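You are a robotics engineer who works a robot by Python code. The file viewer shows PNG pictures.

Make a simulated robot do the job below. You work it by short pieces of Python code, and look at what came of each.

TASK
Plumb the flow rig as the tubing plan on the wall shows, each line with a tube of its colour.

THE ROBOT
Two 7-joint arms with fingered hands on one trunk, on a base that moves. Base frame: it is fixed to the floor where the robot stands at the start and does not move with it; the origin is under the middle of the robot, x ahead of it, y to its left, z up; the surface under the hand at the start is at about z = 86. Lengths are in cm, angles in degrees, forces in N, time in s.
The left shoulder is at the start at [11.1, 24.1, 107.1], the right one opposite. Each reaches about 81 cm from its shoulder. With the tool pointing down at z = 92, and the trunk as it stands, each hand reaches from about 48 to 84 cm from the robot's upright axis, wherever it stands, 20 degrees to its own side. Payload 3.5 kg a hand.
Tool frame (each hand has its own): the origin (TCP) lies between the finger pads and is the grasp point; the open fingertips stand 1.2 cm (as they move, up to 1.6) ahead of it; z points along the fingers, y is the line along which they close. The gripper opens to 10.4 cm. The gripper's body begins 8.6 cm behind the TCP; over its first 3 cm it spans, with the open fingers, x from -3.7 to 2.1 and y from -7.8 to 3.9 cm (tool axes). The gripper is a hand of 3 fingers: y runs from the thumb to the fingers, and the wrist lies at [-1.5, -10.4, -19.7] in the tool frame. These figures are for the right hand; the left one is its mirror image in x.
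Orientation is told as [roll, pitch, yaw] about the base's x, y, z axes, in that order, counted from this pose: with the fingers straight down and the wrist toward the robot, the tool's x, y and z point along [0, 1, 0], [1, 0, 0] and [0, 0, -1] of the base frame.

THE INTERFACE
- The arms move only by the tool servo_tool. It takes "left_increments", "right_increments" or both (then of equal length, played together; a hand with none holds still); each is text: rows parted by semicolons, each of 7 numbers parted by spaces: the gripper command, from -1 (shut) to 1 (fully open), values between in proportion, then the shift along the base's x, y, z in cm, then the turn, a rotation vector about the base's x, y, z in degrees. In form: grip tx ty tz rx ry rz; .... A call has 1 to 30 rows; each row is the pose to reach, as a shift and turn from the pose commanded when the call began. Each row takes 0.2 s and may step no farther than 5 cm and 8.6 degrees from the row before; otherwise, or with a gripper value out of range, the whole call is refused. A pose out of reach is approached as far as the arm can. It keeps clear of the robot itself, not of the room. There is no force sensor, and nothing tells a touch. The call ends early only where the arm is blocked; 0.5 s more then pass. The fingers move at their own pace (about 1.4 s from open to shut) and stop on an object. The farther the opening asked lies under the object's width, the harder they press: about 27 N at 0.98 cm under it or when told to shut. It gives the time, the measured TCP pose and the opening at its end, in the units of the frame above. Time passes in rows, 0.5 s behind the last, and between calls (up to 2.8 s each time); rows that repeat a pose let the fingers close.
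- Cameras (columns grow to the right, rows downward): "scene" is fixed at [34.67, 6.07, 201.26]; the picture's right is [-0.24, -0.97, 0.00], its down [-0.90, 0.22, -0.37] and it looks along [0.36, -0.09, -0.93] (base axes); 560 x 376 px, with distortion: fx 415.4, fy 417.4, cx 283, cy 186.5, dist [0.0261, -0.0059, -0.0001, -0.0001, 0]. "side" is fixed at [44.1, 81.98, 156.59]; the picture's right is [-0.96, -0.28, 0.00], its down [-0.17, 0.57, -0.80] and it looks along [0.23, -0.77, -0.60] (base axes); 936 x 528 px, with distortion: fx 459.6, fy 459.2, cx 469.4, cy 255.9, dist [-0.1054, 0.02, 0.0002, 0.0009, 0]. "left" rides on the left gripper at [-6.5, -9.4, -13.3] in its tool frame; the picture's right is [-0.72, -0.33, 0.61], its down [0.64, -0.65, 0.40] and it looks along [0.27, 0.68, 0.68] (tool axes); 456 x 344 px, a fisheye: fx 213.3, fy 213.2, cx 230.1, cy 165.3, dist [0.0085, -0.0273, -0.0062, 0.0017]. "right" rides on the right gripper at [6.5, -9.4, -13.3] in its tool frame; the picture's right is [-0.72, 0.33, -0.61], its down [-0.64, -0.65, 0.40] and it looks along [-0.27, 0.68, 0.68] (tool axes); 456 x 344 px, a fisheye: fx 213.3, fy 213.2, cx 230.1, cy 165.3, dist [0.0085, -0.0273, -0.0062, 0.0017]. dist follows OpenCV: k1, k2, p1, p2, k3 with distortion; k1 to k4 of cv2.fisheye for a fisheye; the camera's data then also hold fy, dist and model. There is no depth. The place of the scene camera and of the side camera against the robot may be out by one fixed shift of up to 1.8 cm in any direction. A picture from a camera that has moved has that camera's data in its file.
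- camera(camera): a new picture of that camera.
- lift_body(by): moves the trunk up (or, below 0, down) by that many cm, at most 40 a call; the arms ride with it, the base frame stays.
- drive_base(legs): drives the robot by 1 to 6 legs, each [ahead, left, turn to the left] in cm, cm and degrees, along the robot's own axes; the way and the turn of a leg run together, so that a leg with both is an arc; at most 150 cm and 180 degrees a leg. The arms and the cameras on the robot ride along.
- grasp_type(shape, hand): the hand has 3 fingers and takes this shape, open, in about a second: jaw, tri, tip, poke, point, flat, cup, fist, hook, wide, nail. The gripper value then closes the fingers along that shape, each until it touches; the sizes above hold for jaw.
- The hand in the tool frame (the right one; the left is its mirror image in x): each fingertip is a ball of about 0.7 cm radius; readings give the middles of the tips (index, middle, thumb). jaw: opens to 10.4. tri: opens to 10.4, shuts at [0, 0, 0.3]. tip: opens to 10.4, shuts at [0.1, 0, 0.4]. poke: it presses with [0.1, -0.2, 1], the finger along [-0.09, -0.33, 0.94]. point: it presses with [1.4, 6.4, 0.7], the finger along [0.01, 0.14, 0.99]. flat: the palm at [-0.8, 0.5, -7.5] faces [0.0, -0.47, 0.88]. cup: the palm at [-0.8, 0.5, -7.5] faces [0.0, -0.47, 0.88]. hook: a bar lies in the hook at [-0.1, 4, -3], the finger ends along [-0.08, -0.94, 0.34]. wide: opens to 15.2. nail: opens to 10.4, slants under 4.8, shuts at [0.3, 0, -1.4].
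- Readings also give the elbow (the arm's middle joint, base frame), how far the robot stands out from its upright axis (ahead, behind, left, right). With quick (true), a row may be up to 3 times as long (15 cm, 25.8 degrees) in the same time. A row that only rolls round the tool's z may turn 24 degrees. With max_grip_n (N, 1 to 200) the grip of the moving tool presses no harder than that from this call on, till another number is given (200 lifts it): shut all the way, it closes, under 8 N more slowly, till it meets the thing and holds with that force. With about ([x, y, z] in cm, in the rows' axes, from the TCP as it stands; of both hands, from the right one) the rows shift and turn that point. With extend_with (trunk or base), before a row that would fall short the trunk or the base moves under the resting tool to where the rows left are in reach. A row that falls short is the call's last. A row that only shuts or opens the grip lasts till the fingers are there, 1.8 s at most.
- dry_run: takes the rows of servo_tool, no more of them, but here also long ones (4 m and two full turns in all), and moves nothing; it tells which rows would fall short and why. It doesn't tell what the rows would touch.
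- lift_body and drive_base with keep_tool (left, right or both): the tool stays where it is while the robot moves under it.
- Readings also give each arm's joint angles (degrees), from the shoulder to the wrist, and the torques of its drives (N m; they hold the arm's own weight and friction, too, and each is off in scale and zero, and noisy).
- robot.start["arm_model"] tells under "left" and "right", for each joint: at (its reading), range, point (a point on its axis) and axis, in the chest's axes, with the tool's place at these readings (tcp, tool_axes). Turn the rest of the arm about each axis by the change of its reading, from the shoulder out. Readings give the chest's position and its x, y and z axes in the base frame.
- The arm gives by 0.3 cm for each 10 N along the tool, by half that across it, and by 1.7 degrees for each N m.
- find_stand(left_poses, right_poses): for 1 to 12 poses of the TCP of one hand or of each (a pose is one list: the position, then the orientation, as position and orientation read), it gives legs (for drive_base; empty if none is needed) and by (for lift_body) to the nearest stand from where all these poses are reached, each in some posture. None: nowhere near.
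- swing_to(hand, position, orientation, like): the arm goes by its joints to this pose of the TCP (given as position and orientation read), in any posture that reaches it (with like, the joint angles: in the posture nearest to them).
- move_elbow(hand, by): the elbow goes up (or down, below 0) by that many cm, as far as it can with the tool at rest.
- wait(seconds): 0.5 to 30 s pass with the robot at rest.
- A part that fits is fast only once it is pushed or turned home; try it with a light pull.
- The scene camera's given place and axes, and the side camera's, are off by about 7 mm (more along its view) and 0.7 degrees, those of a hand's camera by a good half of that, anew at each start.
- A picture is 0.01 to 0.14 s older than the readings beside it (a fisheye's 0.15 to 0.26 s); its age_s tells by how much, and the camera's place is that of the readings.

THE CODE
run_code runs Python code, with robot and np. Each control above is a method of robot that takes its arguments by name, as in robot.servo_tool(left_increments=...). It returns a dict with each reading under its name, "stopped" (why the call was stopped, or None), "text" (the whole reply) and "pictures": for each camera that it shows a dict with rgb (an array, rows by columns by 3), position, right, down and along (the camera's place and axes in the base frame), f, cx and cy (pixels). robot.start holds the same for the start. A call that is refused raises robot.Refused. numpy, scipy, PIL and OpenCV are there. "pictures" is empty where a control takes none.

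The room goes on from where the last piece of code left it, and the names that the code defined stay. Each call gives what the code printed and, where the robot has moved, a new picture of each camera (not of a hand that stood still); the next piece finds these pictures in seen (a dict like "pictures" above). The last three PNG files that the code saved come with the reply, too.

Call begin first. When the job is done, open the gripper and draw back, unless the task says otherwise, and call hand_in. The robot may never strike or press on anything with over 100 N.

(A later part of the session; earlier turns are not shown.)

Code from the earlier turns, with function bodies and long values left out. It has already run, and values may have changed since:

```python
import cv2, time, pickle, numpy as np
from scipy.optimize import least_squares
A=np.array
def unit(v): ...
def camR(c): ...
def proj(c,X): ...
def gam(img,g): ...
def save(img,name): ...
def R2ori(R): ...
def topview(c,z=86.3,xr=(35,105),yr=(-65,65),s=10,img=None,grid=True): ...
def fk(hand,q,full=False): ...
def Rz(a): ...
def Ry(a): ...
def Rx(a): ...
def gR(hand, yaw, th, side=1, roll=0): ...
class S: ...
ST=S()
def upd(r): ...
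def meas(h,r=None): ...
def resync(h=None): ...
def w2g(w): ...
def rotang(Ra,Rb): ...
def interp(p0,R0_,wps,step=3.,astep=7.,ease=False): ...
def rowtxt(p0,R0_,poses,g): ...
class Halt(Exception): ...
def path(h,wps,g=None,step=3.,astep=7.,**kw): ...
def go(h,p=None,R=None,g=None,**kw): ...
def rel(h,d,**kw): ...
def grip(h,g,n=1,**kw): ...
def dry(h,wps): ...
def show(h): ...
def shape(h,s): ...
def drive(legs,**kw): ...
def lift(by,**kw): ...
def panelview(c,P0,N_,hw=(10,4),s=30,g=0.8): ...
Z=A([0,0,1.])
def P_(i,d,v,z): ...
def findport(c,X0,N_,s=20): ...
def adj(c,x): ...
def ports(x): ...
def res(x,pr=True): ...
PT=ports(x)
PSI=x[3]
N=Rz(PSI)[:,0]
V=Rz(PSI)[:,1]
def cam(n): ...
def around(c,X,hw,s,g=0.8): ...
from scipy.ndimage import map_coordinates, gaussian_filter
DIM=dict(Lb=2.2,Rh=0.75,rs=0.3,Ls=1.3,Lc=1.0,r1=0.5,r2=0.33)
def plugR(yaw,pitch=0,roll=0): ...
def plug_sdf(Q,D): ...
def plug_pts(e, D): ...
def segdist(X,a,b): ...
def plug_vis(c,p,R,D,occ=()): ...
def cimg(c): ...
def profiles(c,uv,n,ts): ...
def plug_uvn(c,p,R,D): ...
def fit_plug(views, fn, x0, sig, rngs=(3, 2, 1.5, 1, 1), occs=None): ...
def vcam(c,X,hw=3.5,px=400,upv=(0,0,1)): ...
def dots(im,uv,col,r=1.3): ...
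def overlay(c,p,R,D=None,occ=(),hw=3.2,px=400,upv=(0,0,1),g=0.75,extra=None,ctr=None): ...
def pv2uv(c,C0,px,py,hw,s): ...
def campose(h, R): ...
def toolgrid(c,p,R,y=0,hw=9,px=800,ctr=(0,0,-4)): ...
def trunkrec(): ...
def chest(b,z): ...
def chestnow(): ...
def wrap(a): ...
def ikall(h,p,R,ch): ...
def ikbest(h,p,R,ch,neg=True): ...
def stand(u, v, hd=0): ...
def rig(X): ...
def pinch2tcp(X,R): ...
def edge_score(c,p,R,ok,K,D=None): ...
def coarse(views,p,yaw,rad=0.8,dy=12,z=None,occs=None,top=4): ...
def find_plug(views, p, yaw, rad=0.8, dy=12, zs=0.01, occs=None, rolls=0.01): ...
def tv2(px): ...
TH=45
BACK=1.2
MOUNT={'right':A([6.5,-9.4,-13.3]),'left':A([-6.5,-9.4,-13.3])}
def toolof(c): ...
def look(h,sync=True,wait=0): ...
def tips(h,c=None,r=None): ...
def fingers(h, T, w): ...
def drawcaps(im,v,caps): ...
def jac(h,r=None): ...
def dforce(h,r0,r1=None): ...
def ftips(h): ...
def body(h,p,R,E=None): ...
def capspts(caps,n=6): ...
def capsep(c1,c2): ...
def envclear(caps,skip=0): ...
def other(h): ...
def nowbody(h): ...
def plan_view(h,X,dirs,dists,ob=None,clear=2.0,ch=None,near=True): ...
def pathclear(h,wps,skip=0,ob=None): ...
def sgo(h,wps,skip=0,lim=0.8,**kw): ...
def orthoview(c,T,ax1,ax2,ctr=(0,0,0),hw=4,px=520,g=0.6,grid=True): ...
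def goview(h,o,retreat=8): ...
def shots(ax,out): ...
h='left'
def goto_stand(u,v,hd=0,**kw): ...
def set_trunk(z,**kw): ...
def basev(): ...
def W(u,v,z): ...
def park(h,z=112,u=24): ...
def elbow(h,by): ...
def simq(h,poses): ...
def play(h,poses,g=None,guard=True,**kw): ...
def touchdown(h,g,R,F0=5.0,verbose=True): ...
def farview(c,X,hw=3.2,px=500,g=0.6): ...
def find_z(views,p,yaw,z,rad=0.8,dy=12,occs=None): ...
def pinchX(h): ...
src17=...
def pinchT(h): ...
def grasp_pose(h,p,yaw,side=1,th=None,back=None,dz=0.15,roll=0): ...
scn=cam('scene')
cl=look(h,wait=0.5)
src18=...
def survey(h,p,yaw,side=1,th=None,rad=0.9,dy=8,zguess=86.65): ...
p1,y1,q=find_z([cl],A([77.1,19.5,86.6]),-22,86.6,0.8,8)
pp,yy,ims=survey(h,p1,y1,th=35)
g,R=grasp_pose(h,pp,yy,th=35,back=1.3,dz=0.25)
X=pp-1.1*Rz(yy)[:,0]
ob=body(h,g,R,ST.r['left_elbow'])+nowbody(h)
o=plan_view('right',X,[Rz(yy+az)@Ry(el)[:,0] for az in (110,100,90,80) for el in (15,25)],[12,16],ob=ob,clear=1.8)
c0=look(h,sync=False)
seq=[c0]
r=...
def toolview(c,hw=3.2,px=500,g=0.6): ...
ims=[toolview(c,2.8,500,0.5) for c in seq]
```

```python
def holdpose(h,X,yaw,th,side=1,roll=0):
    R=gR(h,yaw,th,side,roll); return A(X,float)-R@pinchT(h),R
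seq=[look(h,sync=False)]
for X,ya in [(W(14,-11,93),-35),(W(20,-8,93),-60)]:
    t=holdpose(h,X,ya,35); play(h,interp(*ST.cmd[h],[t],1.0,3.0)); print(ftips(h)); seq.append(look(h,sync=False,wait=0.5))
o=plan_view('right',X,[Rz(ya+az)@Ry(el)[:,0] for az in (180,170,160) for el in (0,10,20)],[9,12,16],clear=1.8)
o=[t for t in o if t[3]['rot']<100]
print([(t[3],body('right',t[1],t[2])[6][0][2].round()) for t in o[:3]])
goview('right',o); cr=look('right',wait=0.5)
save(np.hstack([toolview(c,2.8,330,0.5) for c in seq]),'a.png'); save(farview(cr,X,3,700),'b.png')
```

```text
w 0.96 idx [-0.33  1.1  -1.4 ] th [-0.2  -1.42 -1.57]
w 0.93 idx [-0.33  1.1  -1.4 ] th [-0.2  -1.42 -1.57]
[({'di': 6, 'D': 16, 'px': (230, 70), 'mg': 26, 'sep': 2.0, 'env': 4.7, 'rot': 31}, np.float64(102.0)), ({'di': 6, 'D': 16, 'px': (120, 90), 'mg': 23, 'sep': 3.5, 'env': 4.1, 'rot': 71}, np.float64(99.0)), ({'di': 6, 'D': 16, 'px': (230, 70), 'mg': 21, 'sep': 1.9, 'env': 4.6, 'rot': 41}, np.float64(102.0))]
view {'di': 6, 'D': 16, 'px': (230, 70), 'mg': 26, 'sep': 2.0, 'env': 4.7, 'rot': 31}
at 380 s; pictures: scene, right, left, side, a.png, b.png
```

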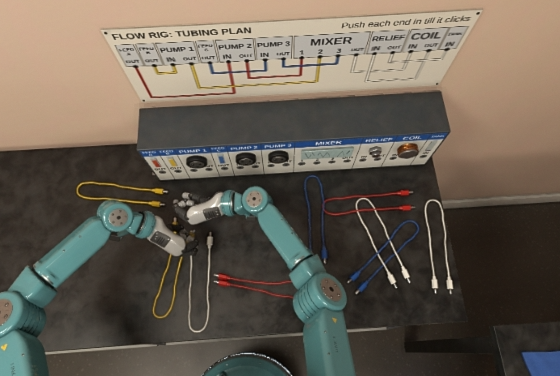

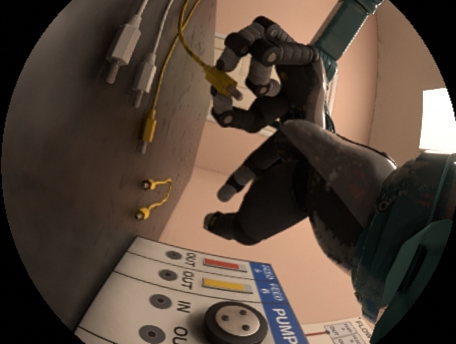

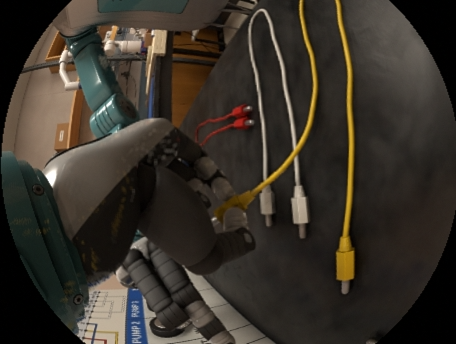

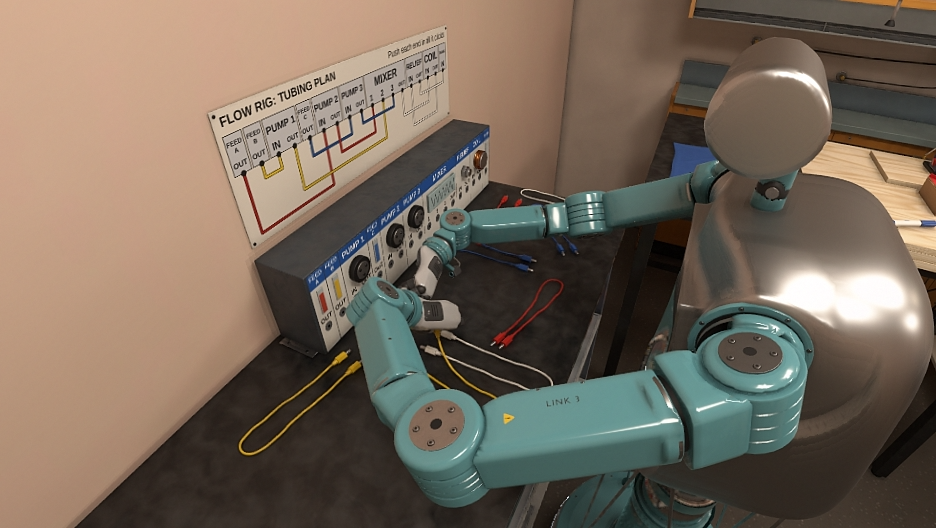

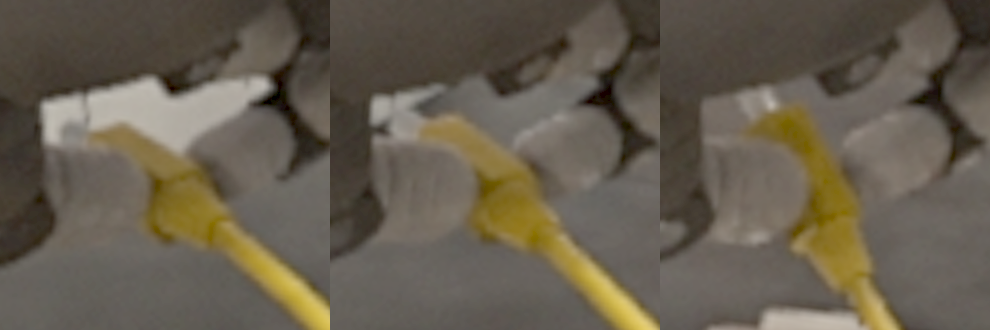

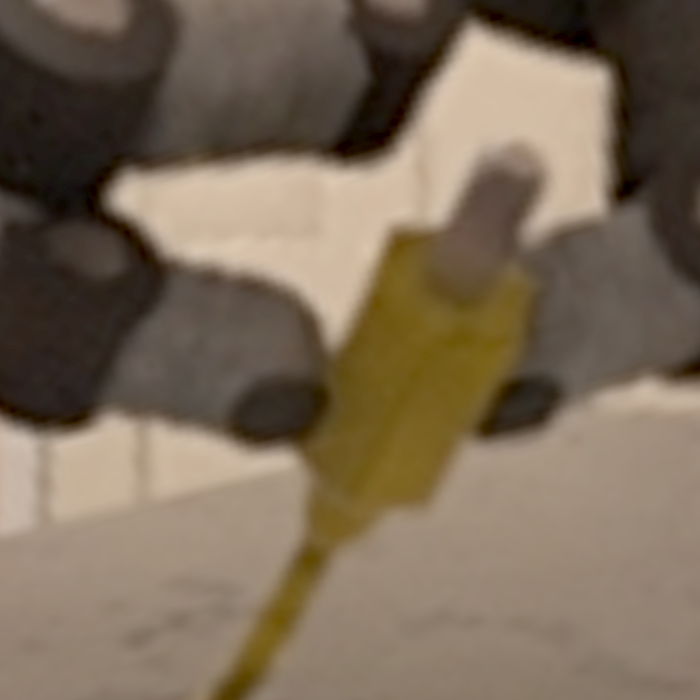

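```python
sr=[]
for F in (8,12,16,20,26):
    r=grip(h,-1,3,max_grip_n=F); upd(robot.wait(seconds=0.7)); print(F,ftips(h),r['t']); sr.append(look('right'))
    if ST.r['left_width']<0.4: break
save(np.hstack([farview(c,X,2.6,320) for c in sr]),'a.png')
```

```text
8 w 0.90 idx [-0.33  1.1  -1.4 ] th [-0.28 -1.42 -1.44] 380.9
12 w 0.85 idx [-0.45  1.16 -1.32] th [-0.3  -1.27 -1.48] 382.3
16 w 0.81 idx [-0.4   1.02 -1.39] th [-0.3  -1.27 -1.48] 383.7
20 w 0.76 idx [-0.4   1.02 -1.39] th [-0.3  -1.27 -1.48] 385.1
26 w 0.71 idx [-0.3   1.06 -1.37] th [-0.3  -1.27 -1.48] 386.5
at 387 s; pictures: scene, side, a.png
```

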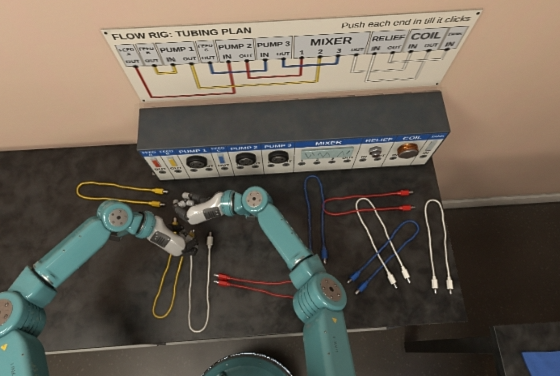

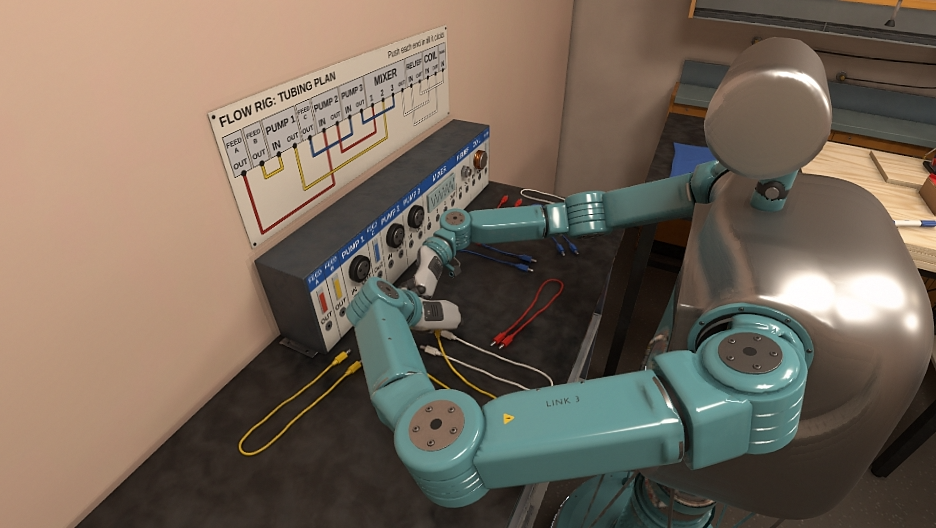

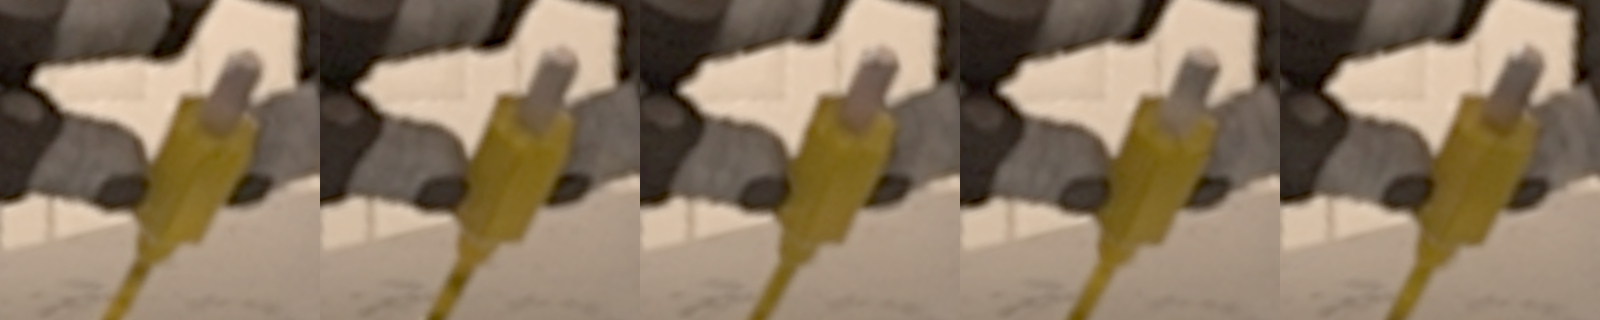

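```python
pO,RO=ST.cmd['right']
sgo('right',[(pO+A([-2,-12,5]),RO),(W(20,-34,104),gR('right',PSI+20,45))])
t1=holdpose(h,W(13,-14,93),PSI,15); t2=holdpose(h,W(10,-15,88.5),PSI,10); t3=holdpose(h,W(10,-15,87.1),PSI,10)
print(pathclear(h,[t1,t2]))
play(h,interp(*ST.cmd[h],[t1,t2,t3],1.0,3.0)); print(ftips(h))
grip(h,w2g(2.5),2); rel(h,Z*4-2*N)
go(h,*holdpose(h,W(10,-15,94),PSI,42))
cl=look(h,wait=0.5)
p1,y1,q=find_z([cl],W(8.7,-15,86.6),PSI,86.6,1.5,24); print(p1,y1,q)
pp,yy,ims=survey(h,p1,y1,th=42)
g,R=grasp_pose(h,pp,yy,th=42,back=1.3,dz=0.1)
touchdown(h,g,R,3,verbose=False); print(ftips(h),meas(h)[0]-g)
seq=[look(h,sync=False)]
r=grip(h,-1,1,max_grip_n=5); r=upd(robot.wait(seconds=0.7)); print(ftips(h),r['t']); seq.append(look(h,sync=False))
for F in (10,16):
    r=grip(h,-1,2,max_grip_n=F); upd(robot.wait(seconds=0.5)); print(F,ftips(h)); seq.append(look(h,sync=False))
for dz in (1.2,5):
    r=rel(h,[0,0,dz],step=0.6); print(ftips(h),r['t'],meas(h)[0]-g); seq.append(look(h,sync=False,wait=0.5))
ims=[toolview(c,2.8,400,0.5) for c in seq]
save(np.vstack([np.hstack(ims[:3]),np.hstack(ims[3:])]),'a.png')
```

```text
(np.float64(14.4), np.float64(0.1))
w 0.71 idx [-0.38  1.01 -1.44] th [-0.3  -1.27 -1.48]
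[76.96 16.57 86.6 ] -12.747281316584884 (np.float64(6.87), np.float64(66.4), np.float64(67.8))
survey [ 77.03  16.5   86.55 -12.75  -1.81] moved [ 0.06 -0.07 -0.1 ] inl 171 192
w 2.53 idx [-0.2   2.04 -1.38] th [-0.27 -2.12 -1.48] [ 0.07 -0.11  0.18]
w 1.20 idx [-0.28  1.2  -1.41] th [-0.3  -1.38 -1.6 ] 411.1
10 w 0.92 idx [-0.43  1.12 -1.28] th [-0.3  -1.44 -1.55]
16 w 0.86 idx [-0.21  1.15 -1.38] th [-0.21 -1.4  -1.49]
w 0.78 idx [-0.21  1.15 -1.38] th [-0.36 -1.3  -1.53] 414.0 [ 0.04 -0.18  1.15]
w 0.78 idx [-0.21  1.15 -1.38] th [-0.36 -1.3  -1.53] 417.0 [-0.02 -0.34  6.17]
at 417 s; pictures: scene, right, left, side, a.png
```

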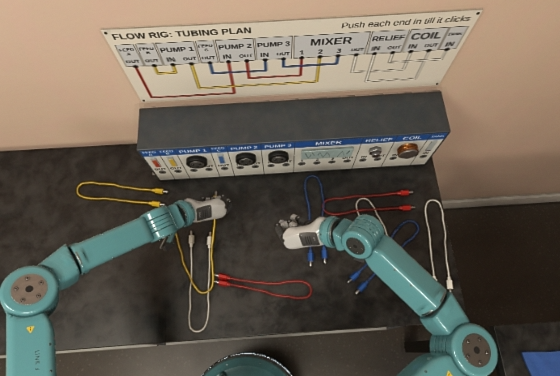

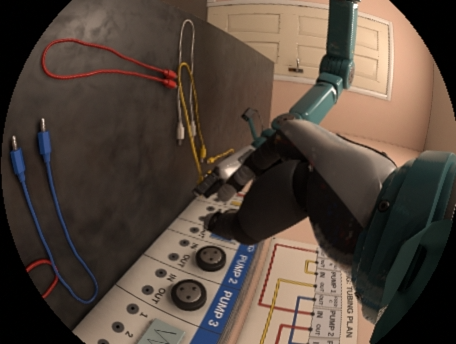

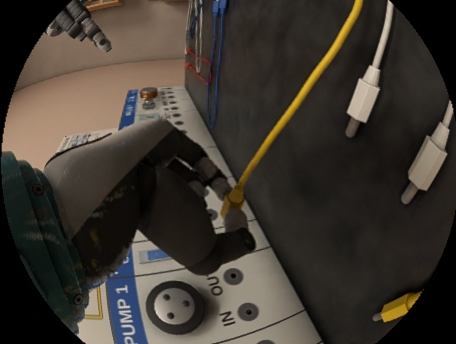

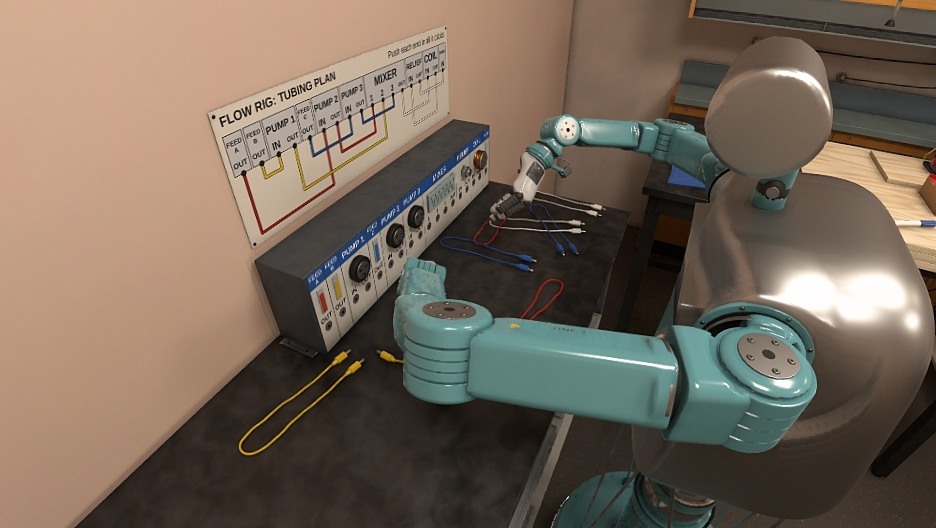

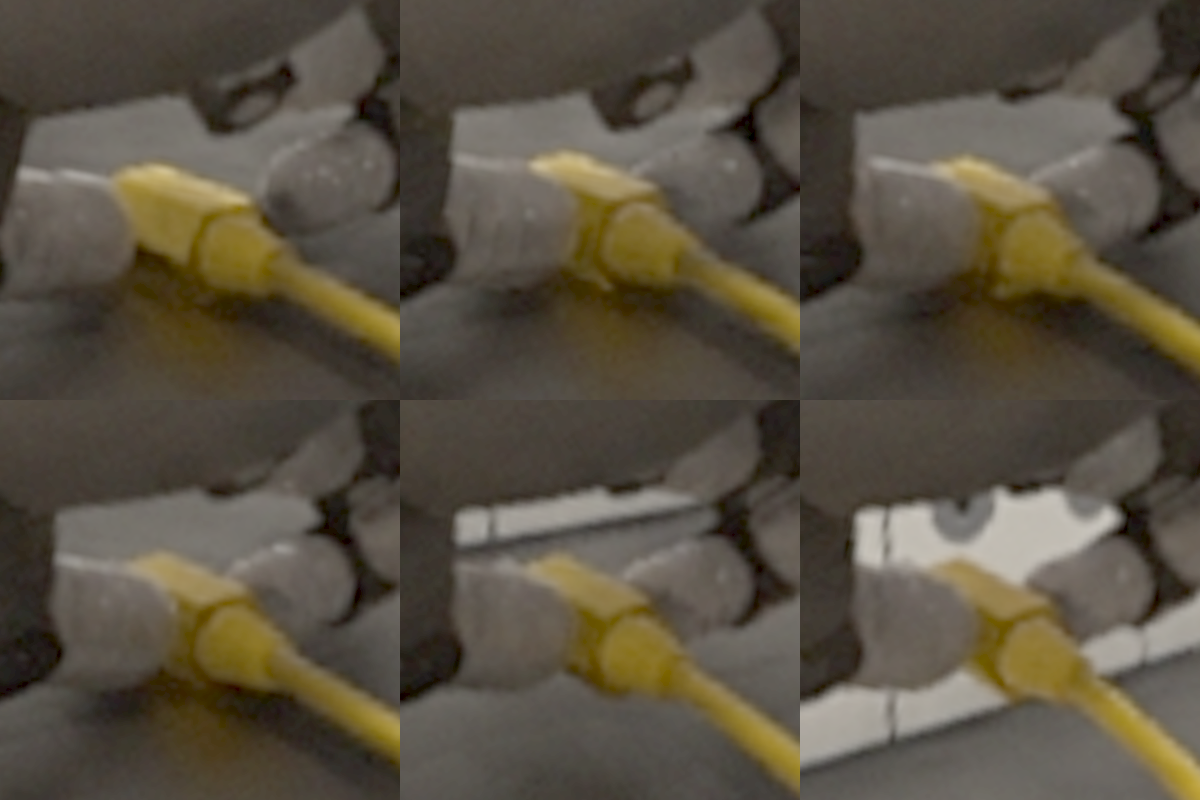

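```python
src19=r'''
def pinchW(h,T=None):
    p,R=T or ST.cmd[h]; return p+R@pinchT(h)
def fingers(h,T,w=None,f=None):
    p,R=T; m=1 if h=='right' else -1
    if ST.r[h+'_shape']=='nail':
        y=1.25 if w is None else w/2+0.75; x=0.27*m
        L=[([x,y,-1.4],[x,y+1.7,-1.85],0.74),([x,-y,-1.5],[x,-y-2.3,-2.1],0.84),([x,-y-2.3,-2.1],[0,-y-2.5,-5],1.05),([0,-y-2.0,-5.5],[0,-3.5,-9],2.0),
           ([x,y+1.7,-1.85],[x,y+3.2,-3.2],0.9),([x,y+3.2,-3.2],[m*0.8,3,-8.5],1.05),([-1.0*m,0.2,-3.3],[-1.1*m,2.8,-3.2],1.0),([-1.1*m,2.8,-3.2],[-1.6*m,2.5,-8.5],1.1),([-1.0*m,0.2,-3.3],[-0.9*m,-0.3,-4.8],0.8)]
    else:
        y=1.25 if w is None else w/2+0.7
        L=[([0,y,0.4],[0,y+0.9,-1.0],0.72),([0,y+0.9,-1.0],[0.3*m,y+1.8,-3],0.9),([0,-y,0.28],[0,-y-0.8,-1.9],0.82),([0,-y-0.8,-1.9],[0,-y-1.3,-4.5],1.05),([0,-y-1.3,-5],[0,-3.5,-9],2.0)]
    return [(p+R@A(a,float),p+R@A(b,float),r) for a,b,r in L]
def visible(cpos,X,caps):
    W_=X+np.linspace(0.0,0.9,60)[:,None]*(cpos-X)
    return min((segdist(W_,a,b)-r).min() for a,b,r in caps)
'''
open('lib19.py','w').write(src19); exec(src19)
cl=look(h); X=pinchW(h)+2.0*N
t0=time.time()
for az in (70,85,100,120):
    dirs=[Rz(PSI+az)@Ry(el)[:,0] for el in (0,15,30)]
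    o=plan_view('right',X,dirs,[11,15,19,24],clear=1.5); globals()['o%d'%az]=o
    print(az,[round(visible(X-d*12,X,fingers(h,cl['T'])),2) for d in dirs],[t[3] for t in o[:2]])
print(time.time()-t0)
```

```text
70 [np.float64(0.45), np.float64(0.57), np.float64(0.16)] [{'di': 1, 'D': 15, 'px': (75, 170), 'mg': 27, 'sep': 3.3, 'env': 1.7, 'rot': 45}, {'di': 0, 'D': 15, 'px': (75, 170), 'mg': 15, 'sep': 3.3, 'env': 2.8, 'rot': 59}]
85 [np.float64(1.2), np.float64(1.25), np.float64(1.03)] [{'di': 0, 'D': 15, 'px': (120, 90), 'mg': 20, 'sep': 1.5, 'env': 1.7, 'rot': 63}, {'di': 0, 'D': 19, 'px': (120, 90), 'mg': 28, 'sep': 2.2, 'env': 4.1, 'rot': 74}]
100 [np.float64(1.49), np.float64(1.49), np.float64(1.49)] []
120 [np.float64(1.49), np.float64(1.49), np.float64(1.49)] []
5.252375602722168
at 417 s; pictures: none, as the robot has not moved
```

```python
src20=r'''
def register(c,skip=(),maxd=42,verbose=True):
    cur=c
    for it in range(2):
        obs=[]
        for i in range(18):
            if i in skip or np.linalg.norm(c['position']-PT[i])>maxd: continue
            u=findport(cur,PT[i],N)
            if u is not None: obs.append((i,u))
        if len(obs)<1: 
            if verbose: print('register: no ports')
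            d=dict(c); d['nport']=0; return d
        idx=[o[0] for o in obs]; uv=A([o[1] for o in obs])
        so=least_squares(lambda x:np.r_[(proj(adj(c,x),PT[idx])-uv).ravel()/0.2,x[:3]/0.25,x[3:]/0.15],np.zeros(6),loss='soft_l1',f_scale=2)
        cur=adj(c,so.x)
    cur['nport']=len(obs); cur['shift']=cur['position']-c['position']
    if verbose: print('register',c['name'],[i+1 for i in idx],'shift uvz',A([-cur['shift']@N,cur['shift']@V,cur['shift'][2]]),'rot',so.x[3:],'rms',round(float(np.std(so.fun[:-6])*0.2),2))
    return cur
def fit_held(views,occs,p0,ypr,pin=None,sig=(0.3,0.3,0.3,4,6,10),rngs=(3,2,1.5,1,1),multi=True):
    fn=lambda x,k:(x[:3],plugR(*x[3:6]),DIM); best=None
    starts=[(0,0)]+([(8,0),(-8,0),(16,0),(0,15),(0,-15)] if multi else [])
    for dp,dr in starts:
        y=A(ypr,float)+[0,dp,dr]; p=A(p0,float)+1.3*(plugR(*y)[:,0]-plugR(*ypr)[:,0])
        xx,inl,tot,sd=fit_plug(views,fn,np.r_[p,y],sig,rngs=rngs,occs=occs)
        if best is None or inl>best[1]: best=(xx,inl,tot,sd)
    xx,inl,tot,sd=best
    xx,inl,tot,sd=fit_plug(views,fn,xx,sig,rngs=(1.2,1,1),occs=occs)
    return xx,inl,tot,sd
def tipof(x): return x[:3]+DIM['Ls']*plugR(*x[3:6])[:,0]
def relport(X,i): d=A(X)-PT[i]; return A([-d@N,d@V,d[2]])
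'''
open('lib20.py','w').write(src20); exec(src20)
goview('right',o70); show('right')
cr=look('right',wait=0.5); cl=look(h)
cr2=register(cr); cl2=register(cl)
Xp=pinchW(h,cl['T']); caps=fingers(h,cl['T'])
p0=Xp+1.3*Rz(yy)[:,0]-Z*0.2+cl2['shift']
xx,inl,tot,sd_=fit_held([cl2,cr2],[caps,caps],p0,[yy,0,0]); print(xx,inl,tot,sd_, 'tip',relport(tipof(xx),3),'front-pinch',relport(xx[:3],3)-relport(Xp+cl2['shift'],3))
for c in (cl2,cr2):
    x1,inl,tot,sd_=fit_held([c],[caps],xx[:3],xx[3:],multi=False); print(x1,inl,tot,sd_,'tip',relport(tipof(x1),3))
save(np.hstack([overlay(c,xx[:3],plugR(*xx[3:]),occ=caps,px=700,g=0.6) for c in (cl2,cr2)]),'a.png')
```

```text
view {'di': 1, 'D': 15, 'px': (75, 170), 'mg': 27, 'sep': 3.3, 'env': 1.7, 'rot': 45}
right p [79.16, 16.31, 104.56] o [-78.3, -29.8, 121.7] w 1.58 q [63.3, 11.5, -39.4, 48.9, 136.2, -59.4, -150.4] el [41.6, -6.6, 104.68] | base [14.48, 26.8, -10.0] chest [18.73, 25.96, 120.08] [0.9762, -0.1722, -0.132] t 420.3
register right [1, 2, 3, 4, 5] shift uvz [ 0.08 -0.04 -0.08] rot [-0.05  0.14  0.03] rms 0.15
register left [3, 4] shift uvz [0.34 0.08 0.11] rot [0.02 0.03 0.04] rms 0.13
[ 76.94  16.18  92.8  -16.14   4.98  17.08] 32.51494136389634 38.78513203915287 [0.05 0.07 0.03 2.11 0.98 5.42] tip [ 7.11 -2.19  1.  ] front-pinch [-1.52 -0.17 -0.21]
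[ 77.04  16.08  92.63 -14.48   7.5   26.84] 12.71442850102658 21.356235630473655 [0.18 0.22 0.12 2.99 2.6  5.83] tip [ 7.   -2.22  0.9 ]
[ 76.94  16.18  92.8  -16.64   4.98  17.26] 20.144230724567635 22.28515492011581 [0.15 0.23 0.08 2.73 1.47 9.76] tip [ 7.11 -2.19  1.  ]
at 421 s; pictures: scene, right, side, a.png
```

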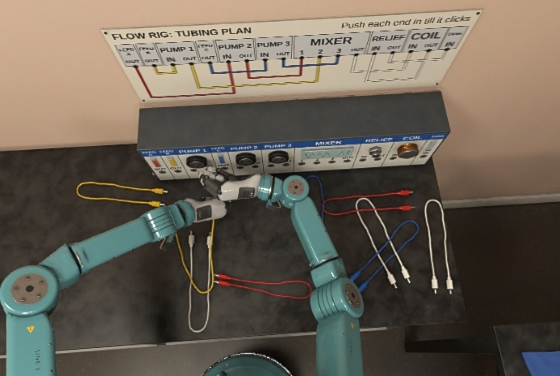

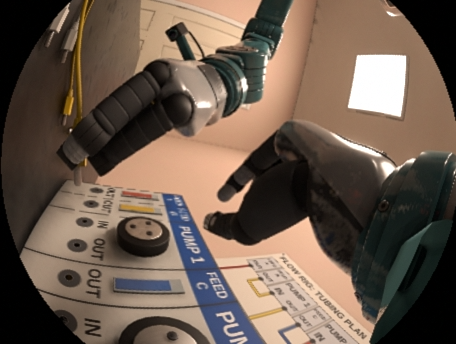

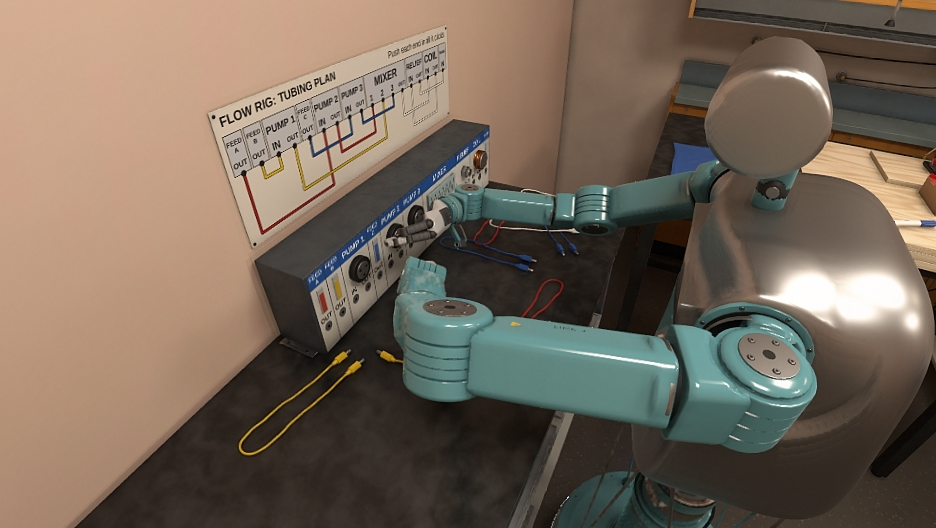

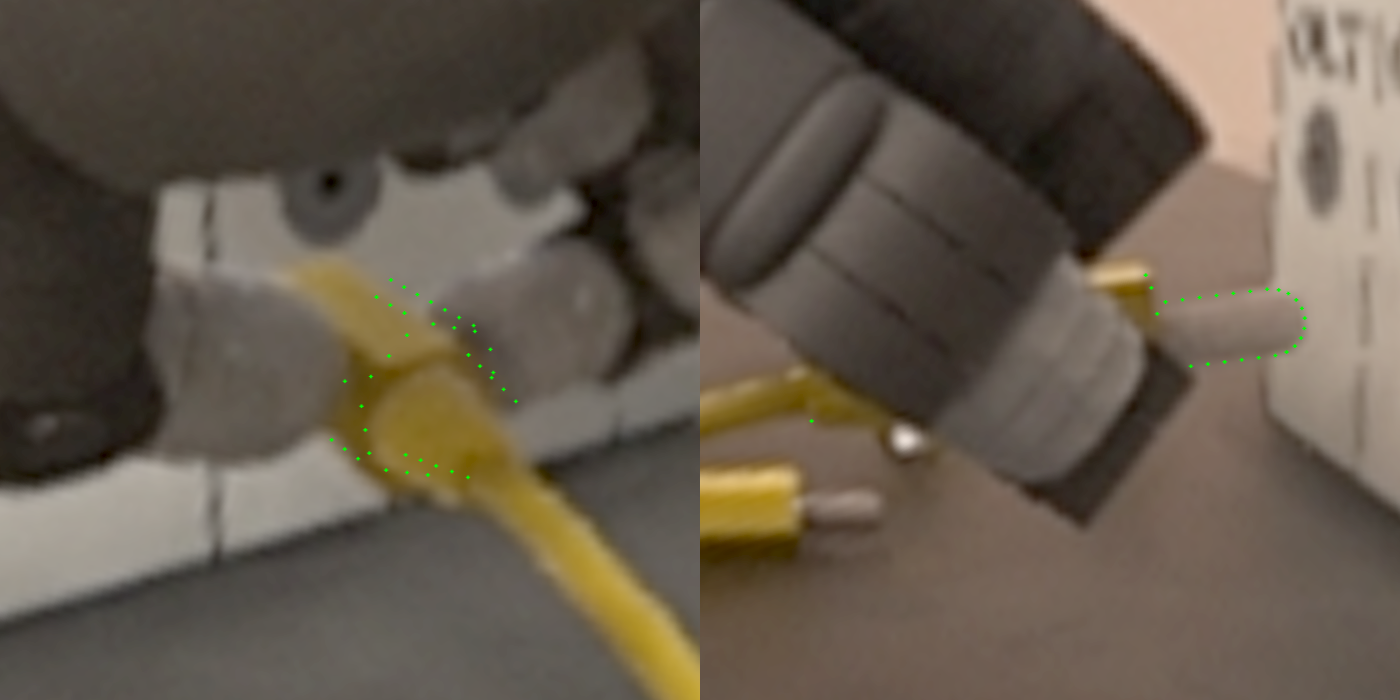

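```python
src21=r'''
def feat(c,col):
    k='f_'+col
    if k not in c:
        im=gaussian_filter(c['rgb'].astype(float),(0.5,0.5,0)); r,g,b=im[...,0],im[...,1],im[...,2]; s=r+g+b+30
        if col=='yellow': f=np.clip(((r+g)/2-b)/s*5-0.35,0,1)
        elif col=='red': f=np.clip((r-g)/s*4-0.25,0,1)
        elif col=='blue': f=np.clip((b-r)/s*5+0.15,0,1)
        else: f=np.log(s)*1.5
        c[k]=f
    return c[k]
def samp(f,uv): return map_coordinates(f,[uv[...,1],uv[...,0]],order=1,mode='nearest')
def score_shift(c,p,R,occ,col,offs):
    ok,K=plug_vis(c,p,R,DIM,occ); Q,_,_=plug_pts(R.T@(c['position']-p),DIM); uv,n,_=plug_uvn(c,p,R,DIM)
    Qi=np.stack([np.where(K==2,0.5,np.where(K==3,Q[:,0],-1.1)),0*Q[:,0],0*Q[:,0]],1); ui=proj(c,Qi@R.T+p)
    n=n*np.sign(((uv-ui)*n).sum(1))[:,None]
    if ok.sum()==0: return np.zeros(len(offs))
    duv=proj(c,p+offs)-proj(c,p); uv=uv[ok][None]+duv[:,None]; n=n[ok]; K=K[ok]
    if 'gimg' not in c: c['gimg']=cimg(c).mean(2)
    g=np.sqrt(np.minimum(np.abs(samp(c['gimg'],uv+0.7*n)-samp(c['gimg'],uv-0.7*n)),25)/25)
    f=feat(c,col); e=np.clip(samp(f,uv-1.3*n)-samp(f,uv+1.3*n),-0.7,0.7)
    s=np.where((K==0)|(K==3),e+0.35*g-0.3,np.where(K==2,g-0.45,0.5*(g-0.4)))
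    return s.sum(1)
def coarse_held(views,occs,col,pin,ypr,back=1.3,span=(0.5,0.35,0.4),dya=(-6,-3,0,3,6),dpi=(-4,0,4,8,12,16),rolls=(0,15,30,45),top=5):
    R0_=plugR(ypr[0],ypr[1]); gs=[np.arange(-s,s+0.01,0.1 if i==0 else 0.07) for i,s in enumerate(span)]
    G=np.stack(np.meshgrid(*gs,indexing='ij'),-1).reshape(-1,3); offs=G@R0_.T; pen=((G/A(span))**2).sum(1)*1.0; out=[]
    for a in dya:
        for b in dpi:
            for ro in rolls:
                y=A([ypr[0]+a,ypr[1]+b,ypr[2]+ro]); R=plugR(*y); p=pin+back*R[:,0]
                s=sum(score_shift(c,p,R,oc,col,offs) for c,oc in zip(views,occs))-pen-(a/6)**2; i=s.argmax(); out.append((s[i],np.r_[p+offs[i],y]))
    out.sort(key=lambda t:-t[0]); return out[:top]
def held(views,occs,col,pin,ypr,**kw):
    o=coarse_held(views,occs,col,pin,ypr,**kw); fn=lambda x,k:(x[:3],plugR(*x[3:6]),DIM); res=[]
    for s,x0 in o[:4]:
        xx,inl,tot,sd=fit_plug(views,fn,x0,(0.15,0.15,0.15,3,3,8),rngs=(1.2,1,0.8),occs=occs)
        s2=sum(score_shift(c,xx[:3],plugR(*xx[3:]),oc,col,np.zeros((1,3)))[0] for c,oc in zip(views,occs))
        res.append((s2,xx,inl,tot,sd))
    res.sort(key=lambda t:-t[0]); return res
'''
open('lib21.py','w').write(src21); exec(src21)
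t0=time.time()
pin=Xp+cl2['shift']-Z*0.15
for vs_ in ([cl2,cr2],[cl2]):
    res_=held(vs_,[caps]*len(vs_),'yellow',pin,[yy,0,0])
    for s,x1,inl,tot,sd_ in res_: print(round(s,1),x1[3:],round(inl),round(tot),'tip',relport(tipof(x1),3),'front-pinch',relport(x1[:3],3)-relport(Xp+cl2['shift'],3))
    print(time.time()-t0)
    if len(vs_)==2: xx=res_[0][1]
save(np.hstack([overlay(c,xx[:3],plugR(*xx[3:]),occ=caps,px=530,g=0.6) for c in (cl2,cr2)]+[overlay(cl2,res_[0][1][:3],plugR(*res_[0][1][3:]),occ=caps,px=530,g=0.6)]),'a.png')
```

```text
19.4 [-15.21  10.86  45.22] 37 46 tip [ 7.12 -2.22  1.07] front-pinch [-1.53 -0.23 -0.3 ]
19.1 [-15.6    7.41  42.87] 37 47 tip [ 7.06 -2.09  1.  ] front-pinch [-1.58 -0.09 -0.27]
18.7 [-13.26   7.81  43.98] 39 45 tip [ 7.04 -2.    0.99] front-pinch [-1.6  -0.06 -0.29]
16.7 [-18.33   7.7   44.35] 34 43 tip [ 7.12 -2.22  1.03] front-pinch [-1.53 -0.15 -0.25]
10.738116264343262
15.0 [-18.44   7.6   47.56] 16 21 tip [ 7.36 -2.13  1.05] front-pinch [-1.29 -0.06 -0.23]
13.6 [-13.03  12.14  44.69] 18 22 tip [ 7.35 -1.8   1.35] front-pinch [-1.31  0.14 -0.04]
13.4 [-12.58  15.92  45.8 ] 16 19 tip [ 7.31 -1.86  1.53] front-pinch [-1.37  0.06  0.04]
10.9 [-15.95  11.78  45.35] 16 22 tip [ 7.18 -2.08  1.28] front-pinch [-1.48 -0.07 -0.11]
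16.09395694732666
at 421 s; pictures: a.png
```

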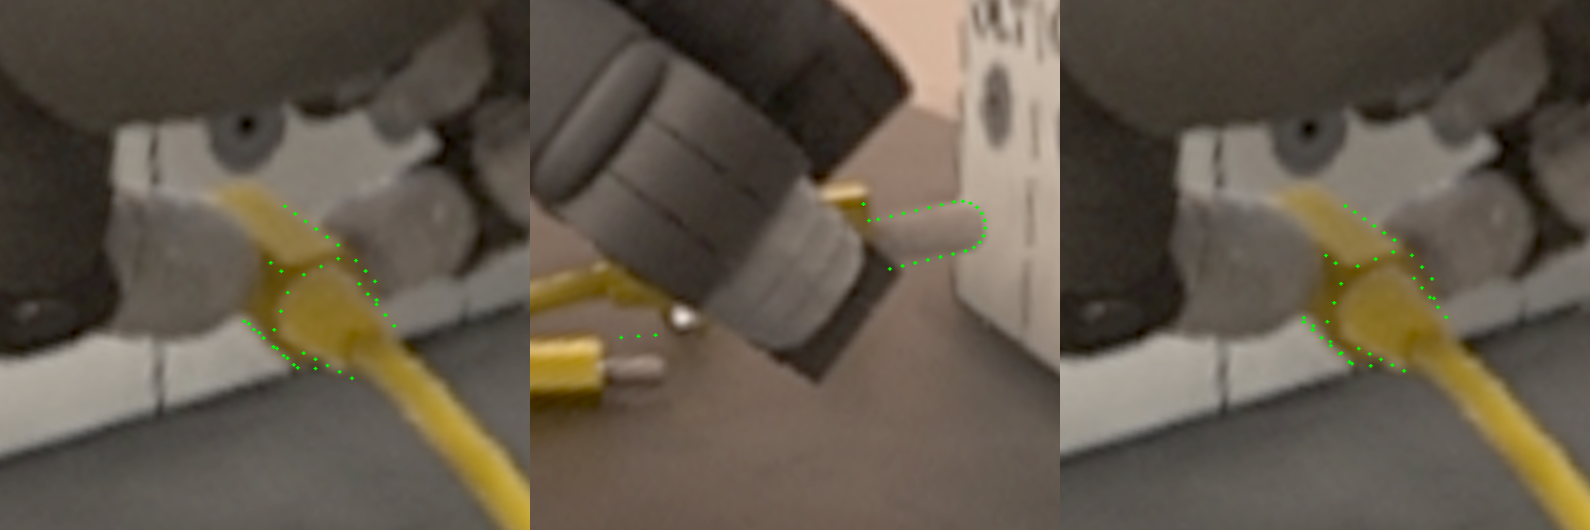

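```python
def capmask(v,caps):
    H,Wd=v['rgb'].shape[:2]; m=np.zeros((H,Wd),np.uint8)
    for a,b,r in caps:
        for f in np.linspace(0,1,25):
            X=a+(b-a)*f; q=(X-v['position'])@camR(v)
            if q[2]<2: continue
            u=proj(v,X); cv2.circle(m,(int(round(u[0])),int(round(u[1]))),int(r*v['f']/q[2]),1,-1)
    return m
def showcaps(c,X,caps,px=700,hw=3.2):
    v=vcam(c,X,hw,px); im=gam(v['rgb'],0.55).copy()
    for cp in caps:
        m=capmask(v,[cp]); im[cv2.morphologyEx(m,cv2.MORPH_GRADIENT,np.ones((2,2),np.uint8))>0]=(0,255,255)
    return im
save(np.hstack([showcaps(cl,Xp,caps),showcaps(cr2,Xp+cl2['shift'],[(a+cl2['shift'],b+cl2['shift'],r) for a,b,r in caps])]),'a.png')
p,R=cl['T']; print(R.T@(cl['position']-p))
```

```text
[ -6.41  -8.95 -13.07]
at 421 s; pictures: a.png
```

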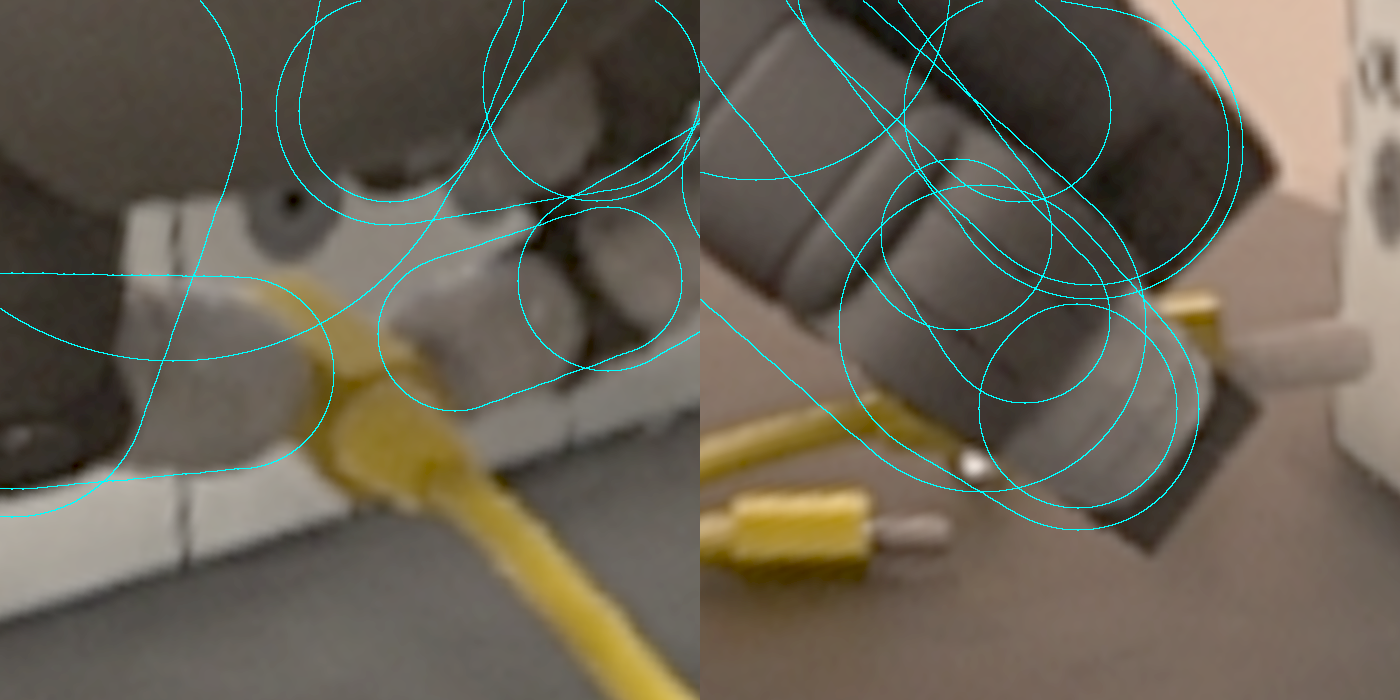

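```python
src22=r'''
fingers0=fingers
def fingers(h,T,w=None):
    if ST.r[h+'_shape']!='nail': return fingers0(h,T,w)
    p,R=T; m=1 if h=='right' else -1
    y=1.25 if w is None else w/2+0.75; x=0.33*m
    L=[([x,y,-1.4],[x,y+1.7,-1.85],0.72),([x,-y-0.12,-1.47],[x,-y-2.3,-2.0],0.78),([x,-y-2.7,-2.1],[0,-y-2.9,-5],0.95),([0,-y-1.6,-6.6],[0,-3.5,-9],1.5),
       ([x,y+1.7,-1.85],[x,y+3.2,-3.2],0.9),([x,y+3.2,-3.2],[m*0.8,3,-8.5],1.05),([-1.0*m,0.2,-3.4],[-1.1*m,2.8,-3.2],0.95),([-1.1*m,2.8,-3.2],[-1.6*m,2.5,-8.5],1.1)]
    return [(p+R@A(a,float),p+R@A(b,float),r) for a,b,r in L]
def shiftcaps(caps,d): return [(a+d,b+d,r) for a,b,r in caps]
'''
open('lib22.py','w').write(src22); exec(src22)
caps=shiftcaps(fingers(h,cl['T']),cl2['shift'])
for vs_ in ([cl2,cr2],[cl2]):
    res_=held(vs_,[caps]*len(vs_),'yellow',pin,[yy,0,0],back=1.5,span=(0.3,0.28,0.28),dpi=(3,7,11),rolls=(35,45,55))
    for s,x1,inl,tot,sd_ in res_: print(round(s,1),x1[3:],round(inl),round(tot),'tip',relport(tipof(x1),3),'front-pinch',relport(x1[:3],3)-relport(Xp+cl2['shift'],3))
    if len(vs_)==2: xx=res_[0][1]
save(np.hstack([overlay(c,xx[:3],plugR(*xx[3:]),occ=caps,px=530,g=0.6) for c in (cl2,cr2)]+[overlay(cl2,res_[0][1][:3],plugR(*res_[0][1][3:]),occ=caps,px=530,g=0.6)]),'a.png')
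```

```text
20.5 [-15.36   7.15  43.66] 48 60 tip [ 7.06 -2.08  0.99] front-pinch [-1.58 -0.08 -0.27]
19.1 [-15.56   6.73  52.88] 45 59 tip [ 7.06 -2.05  0.98] front-pinch [-1.58 -0.05 -0.28]
17.4 [-16.22   6.52  37.1 ] 46 57 tip [ 7.07 -2.09  0.99] front-pinch [-1.57 -0.08 -0.26]
16.5 [-17.64   6.44  42.51] 45 54 tip [ 7.08 -2.14  1.  ] front-pinch [-1.57 -0.09 -0.24]
15.9 [-13.29   7.01  44.84] 24 29 tip [ 7.32 -1.82  1.02] front-pinch [-1.32  0.12 -0.24]
15.3 [-13.94  11.06  44.37] 25 33 tip [ 7.28 -1.93  1.23] front-pinch [-1.37  0.03 -0.14]
15.2 [-13.48  11.39  49.52] 24 34 tip [ 7.38 -1.86  1.25] front-pinch [-1.27  0.08 -0.13]
13.9 [-14.24  10.82  43.05] 26 35 tip [ 7.36 -1.93  1.2 ] front-pinch [-1.29  0.03 -0.16]
at 421 s; pictures: a.png
```

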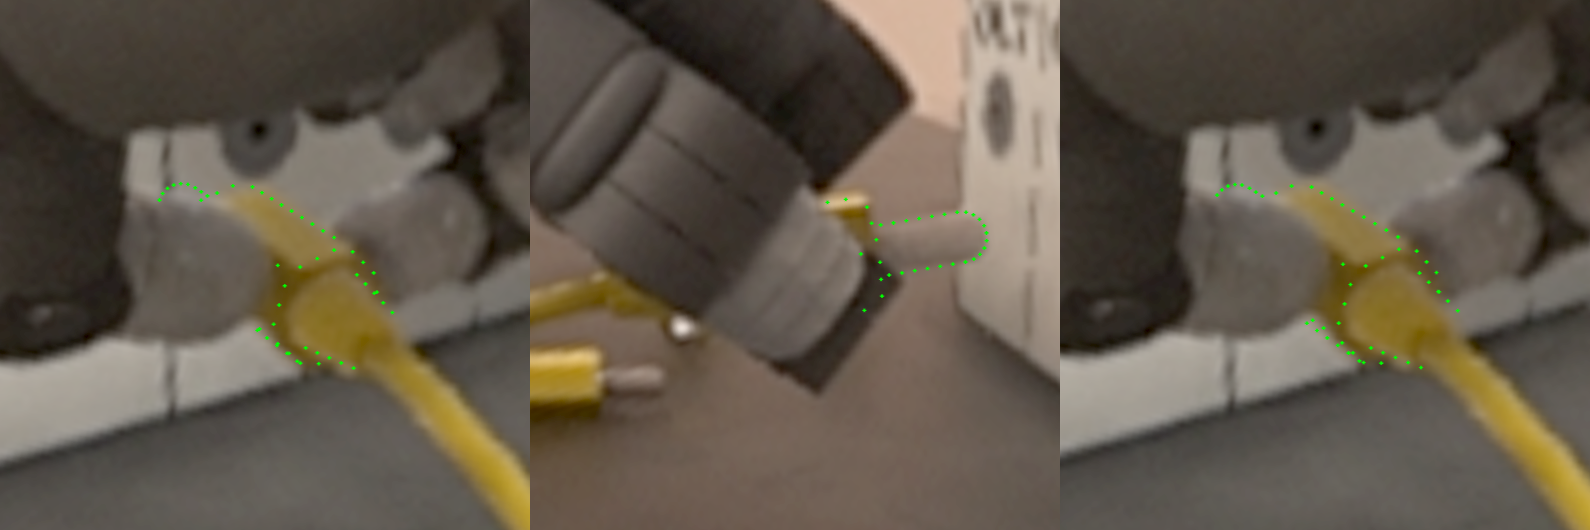

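```python
src23=r'''
def setinhand(h,xx,c2):
    p,R=c2['T']; p=p+c2['shift']; ST.inh=(R.T@(tipof(xx)-p),R.T@plugR(*xx[3:6])); ST.off=c2['shift'].copy()
def aligned(h,i,u,dv=0,dz=0,pitch=2,yaw=0,roll=0):
    # hand pose (robot's readings) with the stem tip u before port i
    t,Rp=ST.inh; d=Rp[:,0]; sg=1 if h=='right' else -1
    y=unit(A([0,sg,0.])-d*d[1]*sg); Bt=np.stack([d,y,np.cross(d,y)],1)
    R=plugR(PSI+yaw,pitch,roll)@Bt.T
    return PT[i]-u*N+dv*V+dz*Z-R@t-ST.off,R
'''
open('lib23.py','w').write(src23); exec(src23)
setinhand(h,xx,cl2); print(ST.inh)
t=aligned(h,3,1.0); t_end=aligned(h,3,-1.5); print(t[0],R2ori(t[1]),pathclear(h,[t]),pathclear(h,[t_end]))
ob=body(h,*t,ST.r['left_elbow'])+body(h,*t_end)+nowbody(h)
X=PT[3]-1.0*N
for az in (55,65,75):
    dirs=[Rz(PSI+az)@Ry(el)[:,0] for el in (10,20,0)]
    o=plan_view('right',X,dirs,[13,16,20,25],ob=ob,clear=1.3); globals()['o%d'%az]=o
    print(az,[round(visible(X-d*12,X,fingers(h,t)),2) for d in dirs],[t_[3] for t_ in o[:2]])
```

```text
(array([1.97, 0.04, 0.67]), array([[ 0.82,  0.42,  0.39],
       [ 0.04, -0.73,  0.69],
       [ 0.57, -0.55, -0.61]]))
[83.13 17.06 91.17] [ 36.91  -0.08 -97.4 ] (np.float64(1.0), np.float64(0.9)) (np.float64(0.5), np.float64(-1.6))
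55 [np.float64(-0.41), np.float64(-0.45), np.float64(-0.11)] [{'di': 0, 'D': 25, 'px': (75, 170), 'mg': 31, 'sep': 2.9, 'env': 4.5, 'rot': 23}, {'di': 0, 'D': 25, 'px': (75, 170), 'mg': 25, 'sep': 4.9, 'env': 2.2, 'rot': 16}]
65 [np.float64(0.42), np.float64(0.38), np.float64(0.51)] [{'di': 0, 'D': 25, 'px': (75, 170), 'mg': 24, 'sep': 3.1, 'env': 4.2, 'rot': 27}, {'di': 0, 'D': 25, 'px': (120, 90), 'mg': 35, 'sep': 1.8, 'env': 3.5, 'rot': 54}]
75 [np.float64(1.1), np.float64(0.95), np.float64(1.17)] [{'di': 0, 'D': 25, 'px': (120, 90), 'mg': 26, 'sep': 3.0, 'env': 2.5, 'rot': 55}, {'di': 1, 'D': 25, 'px': (120, 90), 'mg': 23, 'sep': 3.1, 'env': 1.9, 'rot': 54}]
at 421 s; pictures: none, as the robot has not moved
```

```python
goview('right',o75)
play(h,interp(*ST.cmd[h],[aligned(h,3,3.0),t],0.8,3.0)); print(ftips(h))
cl=look(h,wait=0.5); cr=look('right')
cr2=register(cr); cl2=register(cl)
p,R=cl['T']
print('pred tip',relport(p+ST.off+R@ST.inh[0],3))
def portview(c,i,hw=3.0,px=600,g=0.6,extra=None):
    v=vcam(c,PT[i]-1.0*N,hw,px); im=gam(v['rgb'],g).copy()
    dots(im,proj(v,PT[i]-np.arange(0,3.1,0.5)[:,None]*N),(255,0,255),1.6)
    if extra is not None: dots(im,proj(v,extra),(0,255,0),1.6)
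    return im
save(np.hstack([portview(c,3,px=700) for c in (cl2,cr2)]),'a.png')
```

```text
view {'di': 1, 'D': 25, 'px': (75, 170), 'mg': 11, 'sep': 3.9, 'env': 2.0, 'rot': 35}
w 0.77 idx [-0.21  1.15 -1.38] th [-0.32 -1.39 -1.59]
register right [3, 4, 5, 6] shift uvz [ 0.1  -0.04 -0.02] rot [0.02 0.07 0.01] rms 0.17
register left [2, 8, 9, 10] shift uvz [-0.12 -0.08 -0.11] rot [0.01 0.1  0.1 ] rms 0.08
pred tip [1.19 0.15 0.06]
at 426 s; pictures: scene, right, left, side, a.png
```

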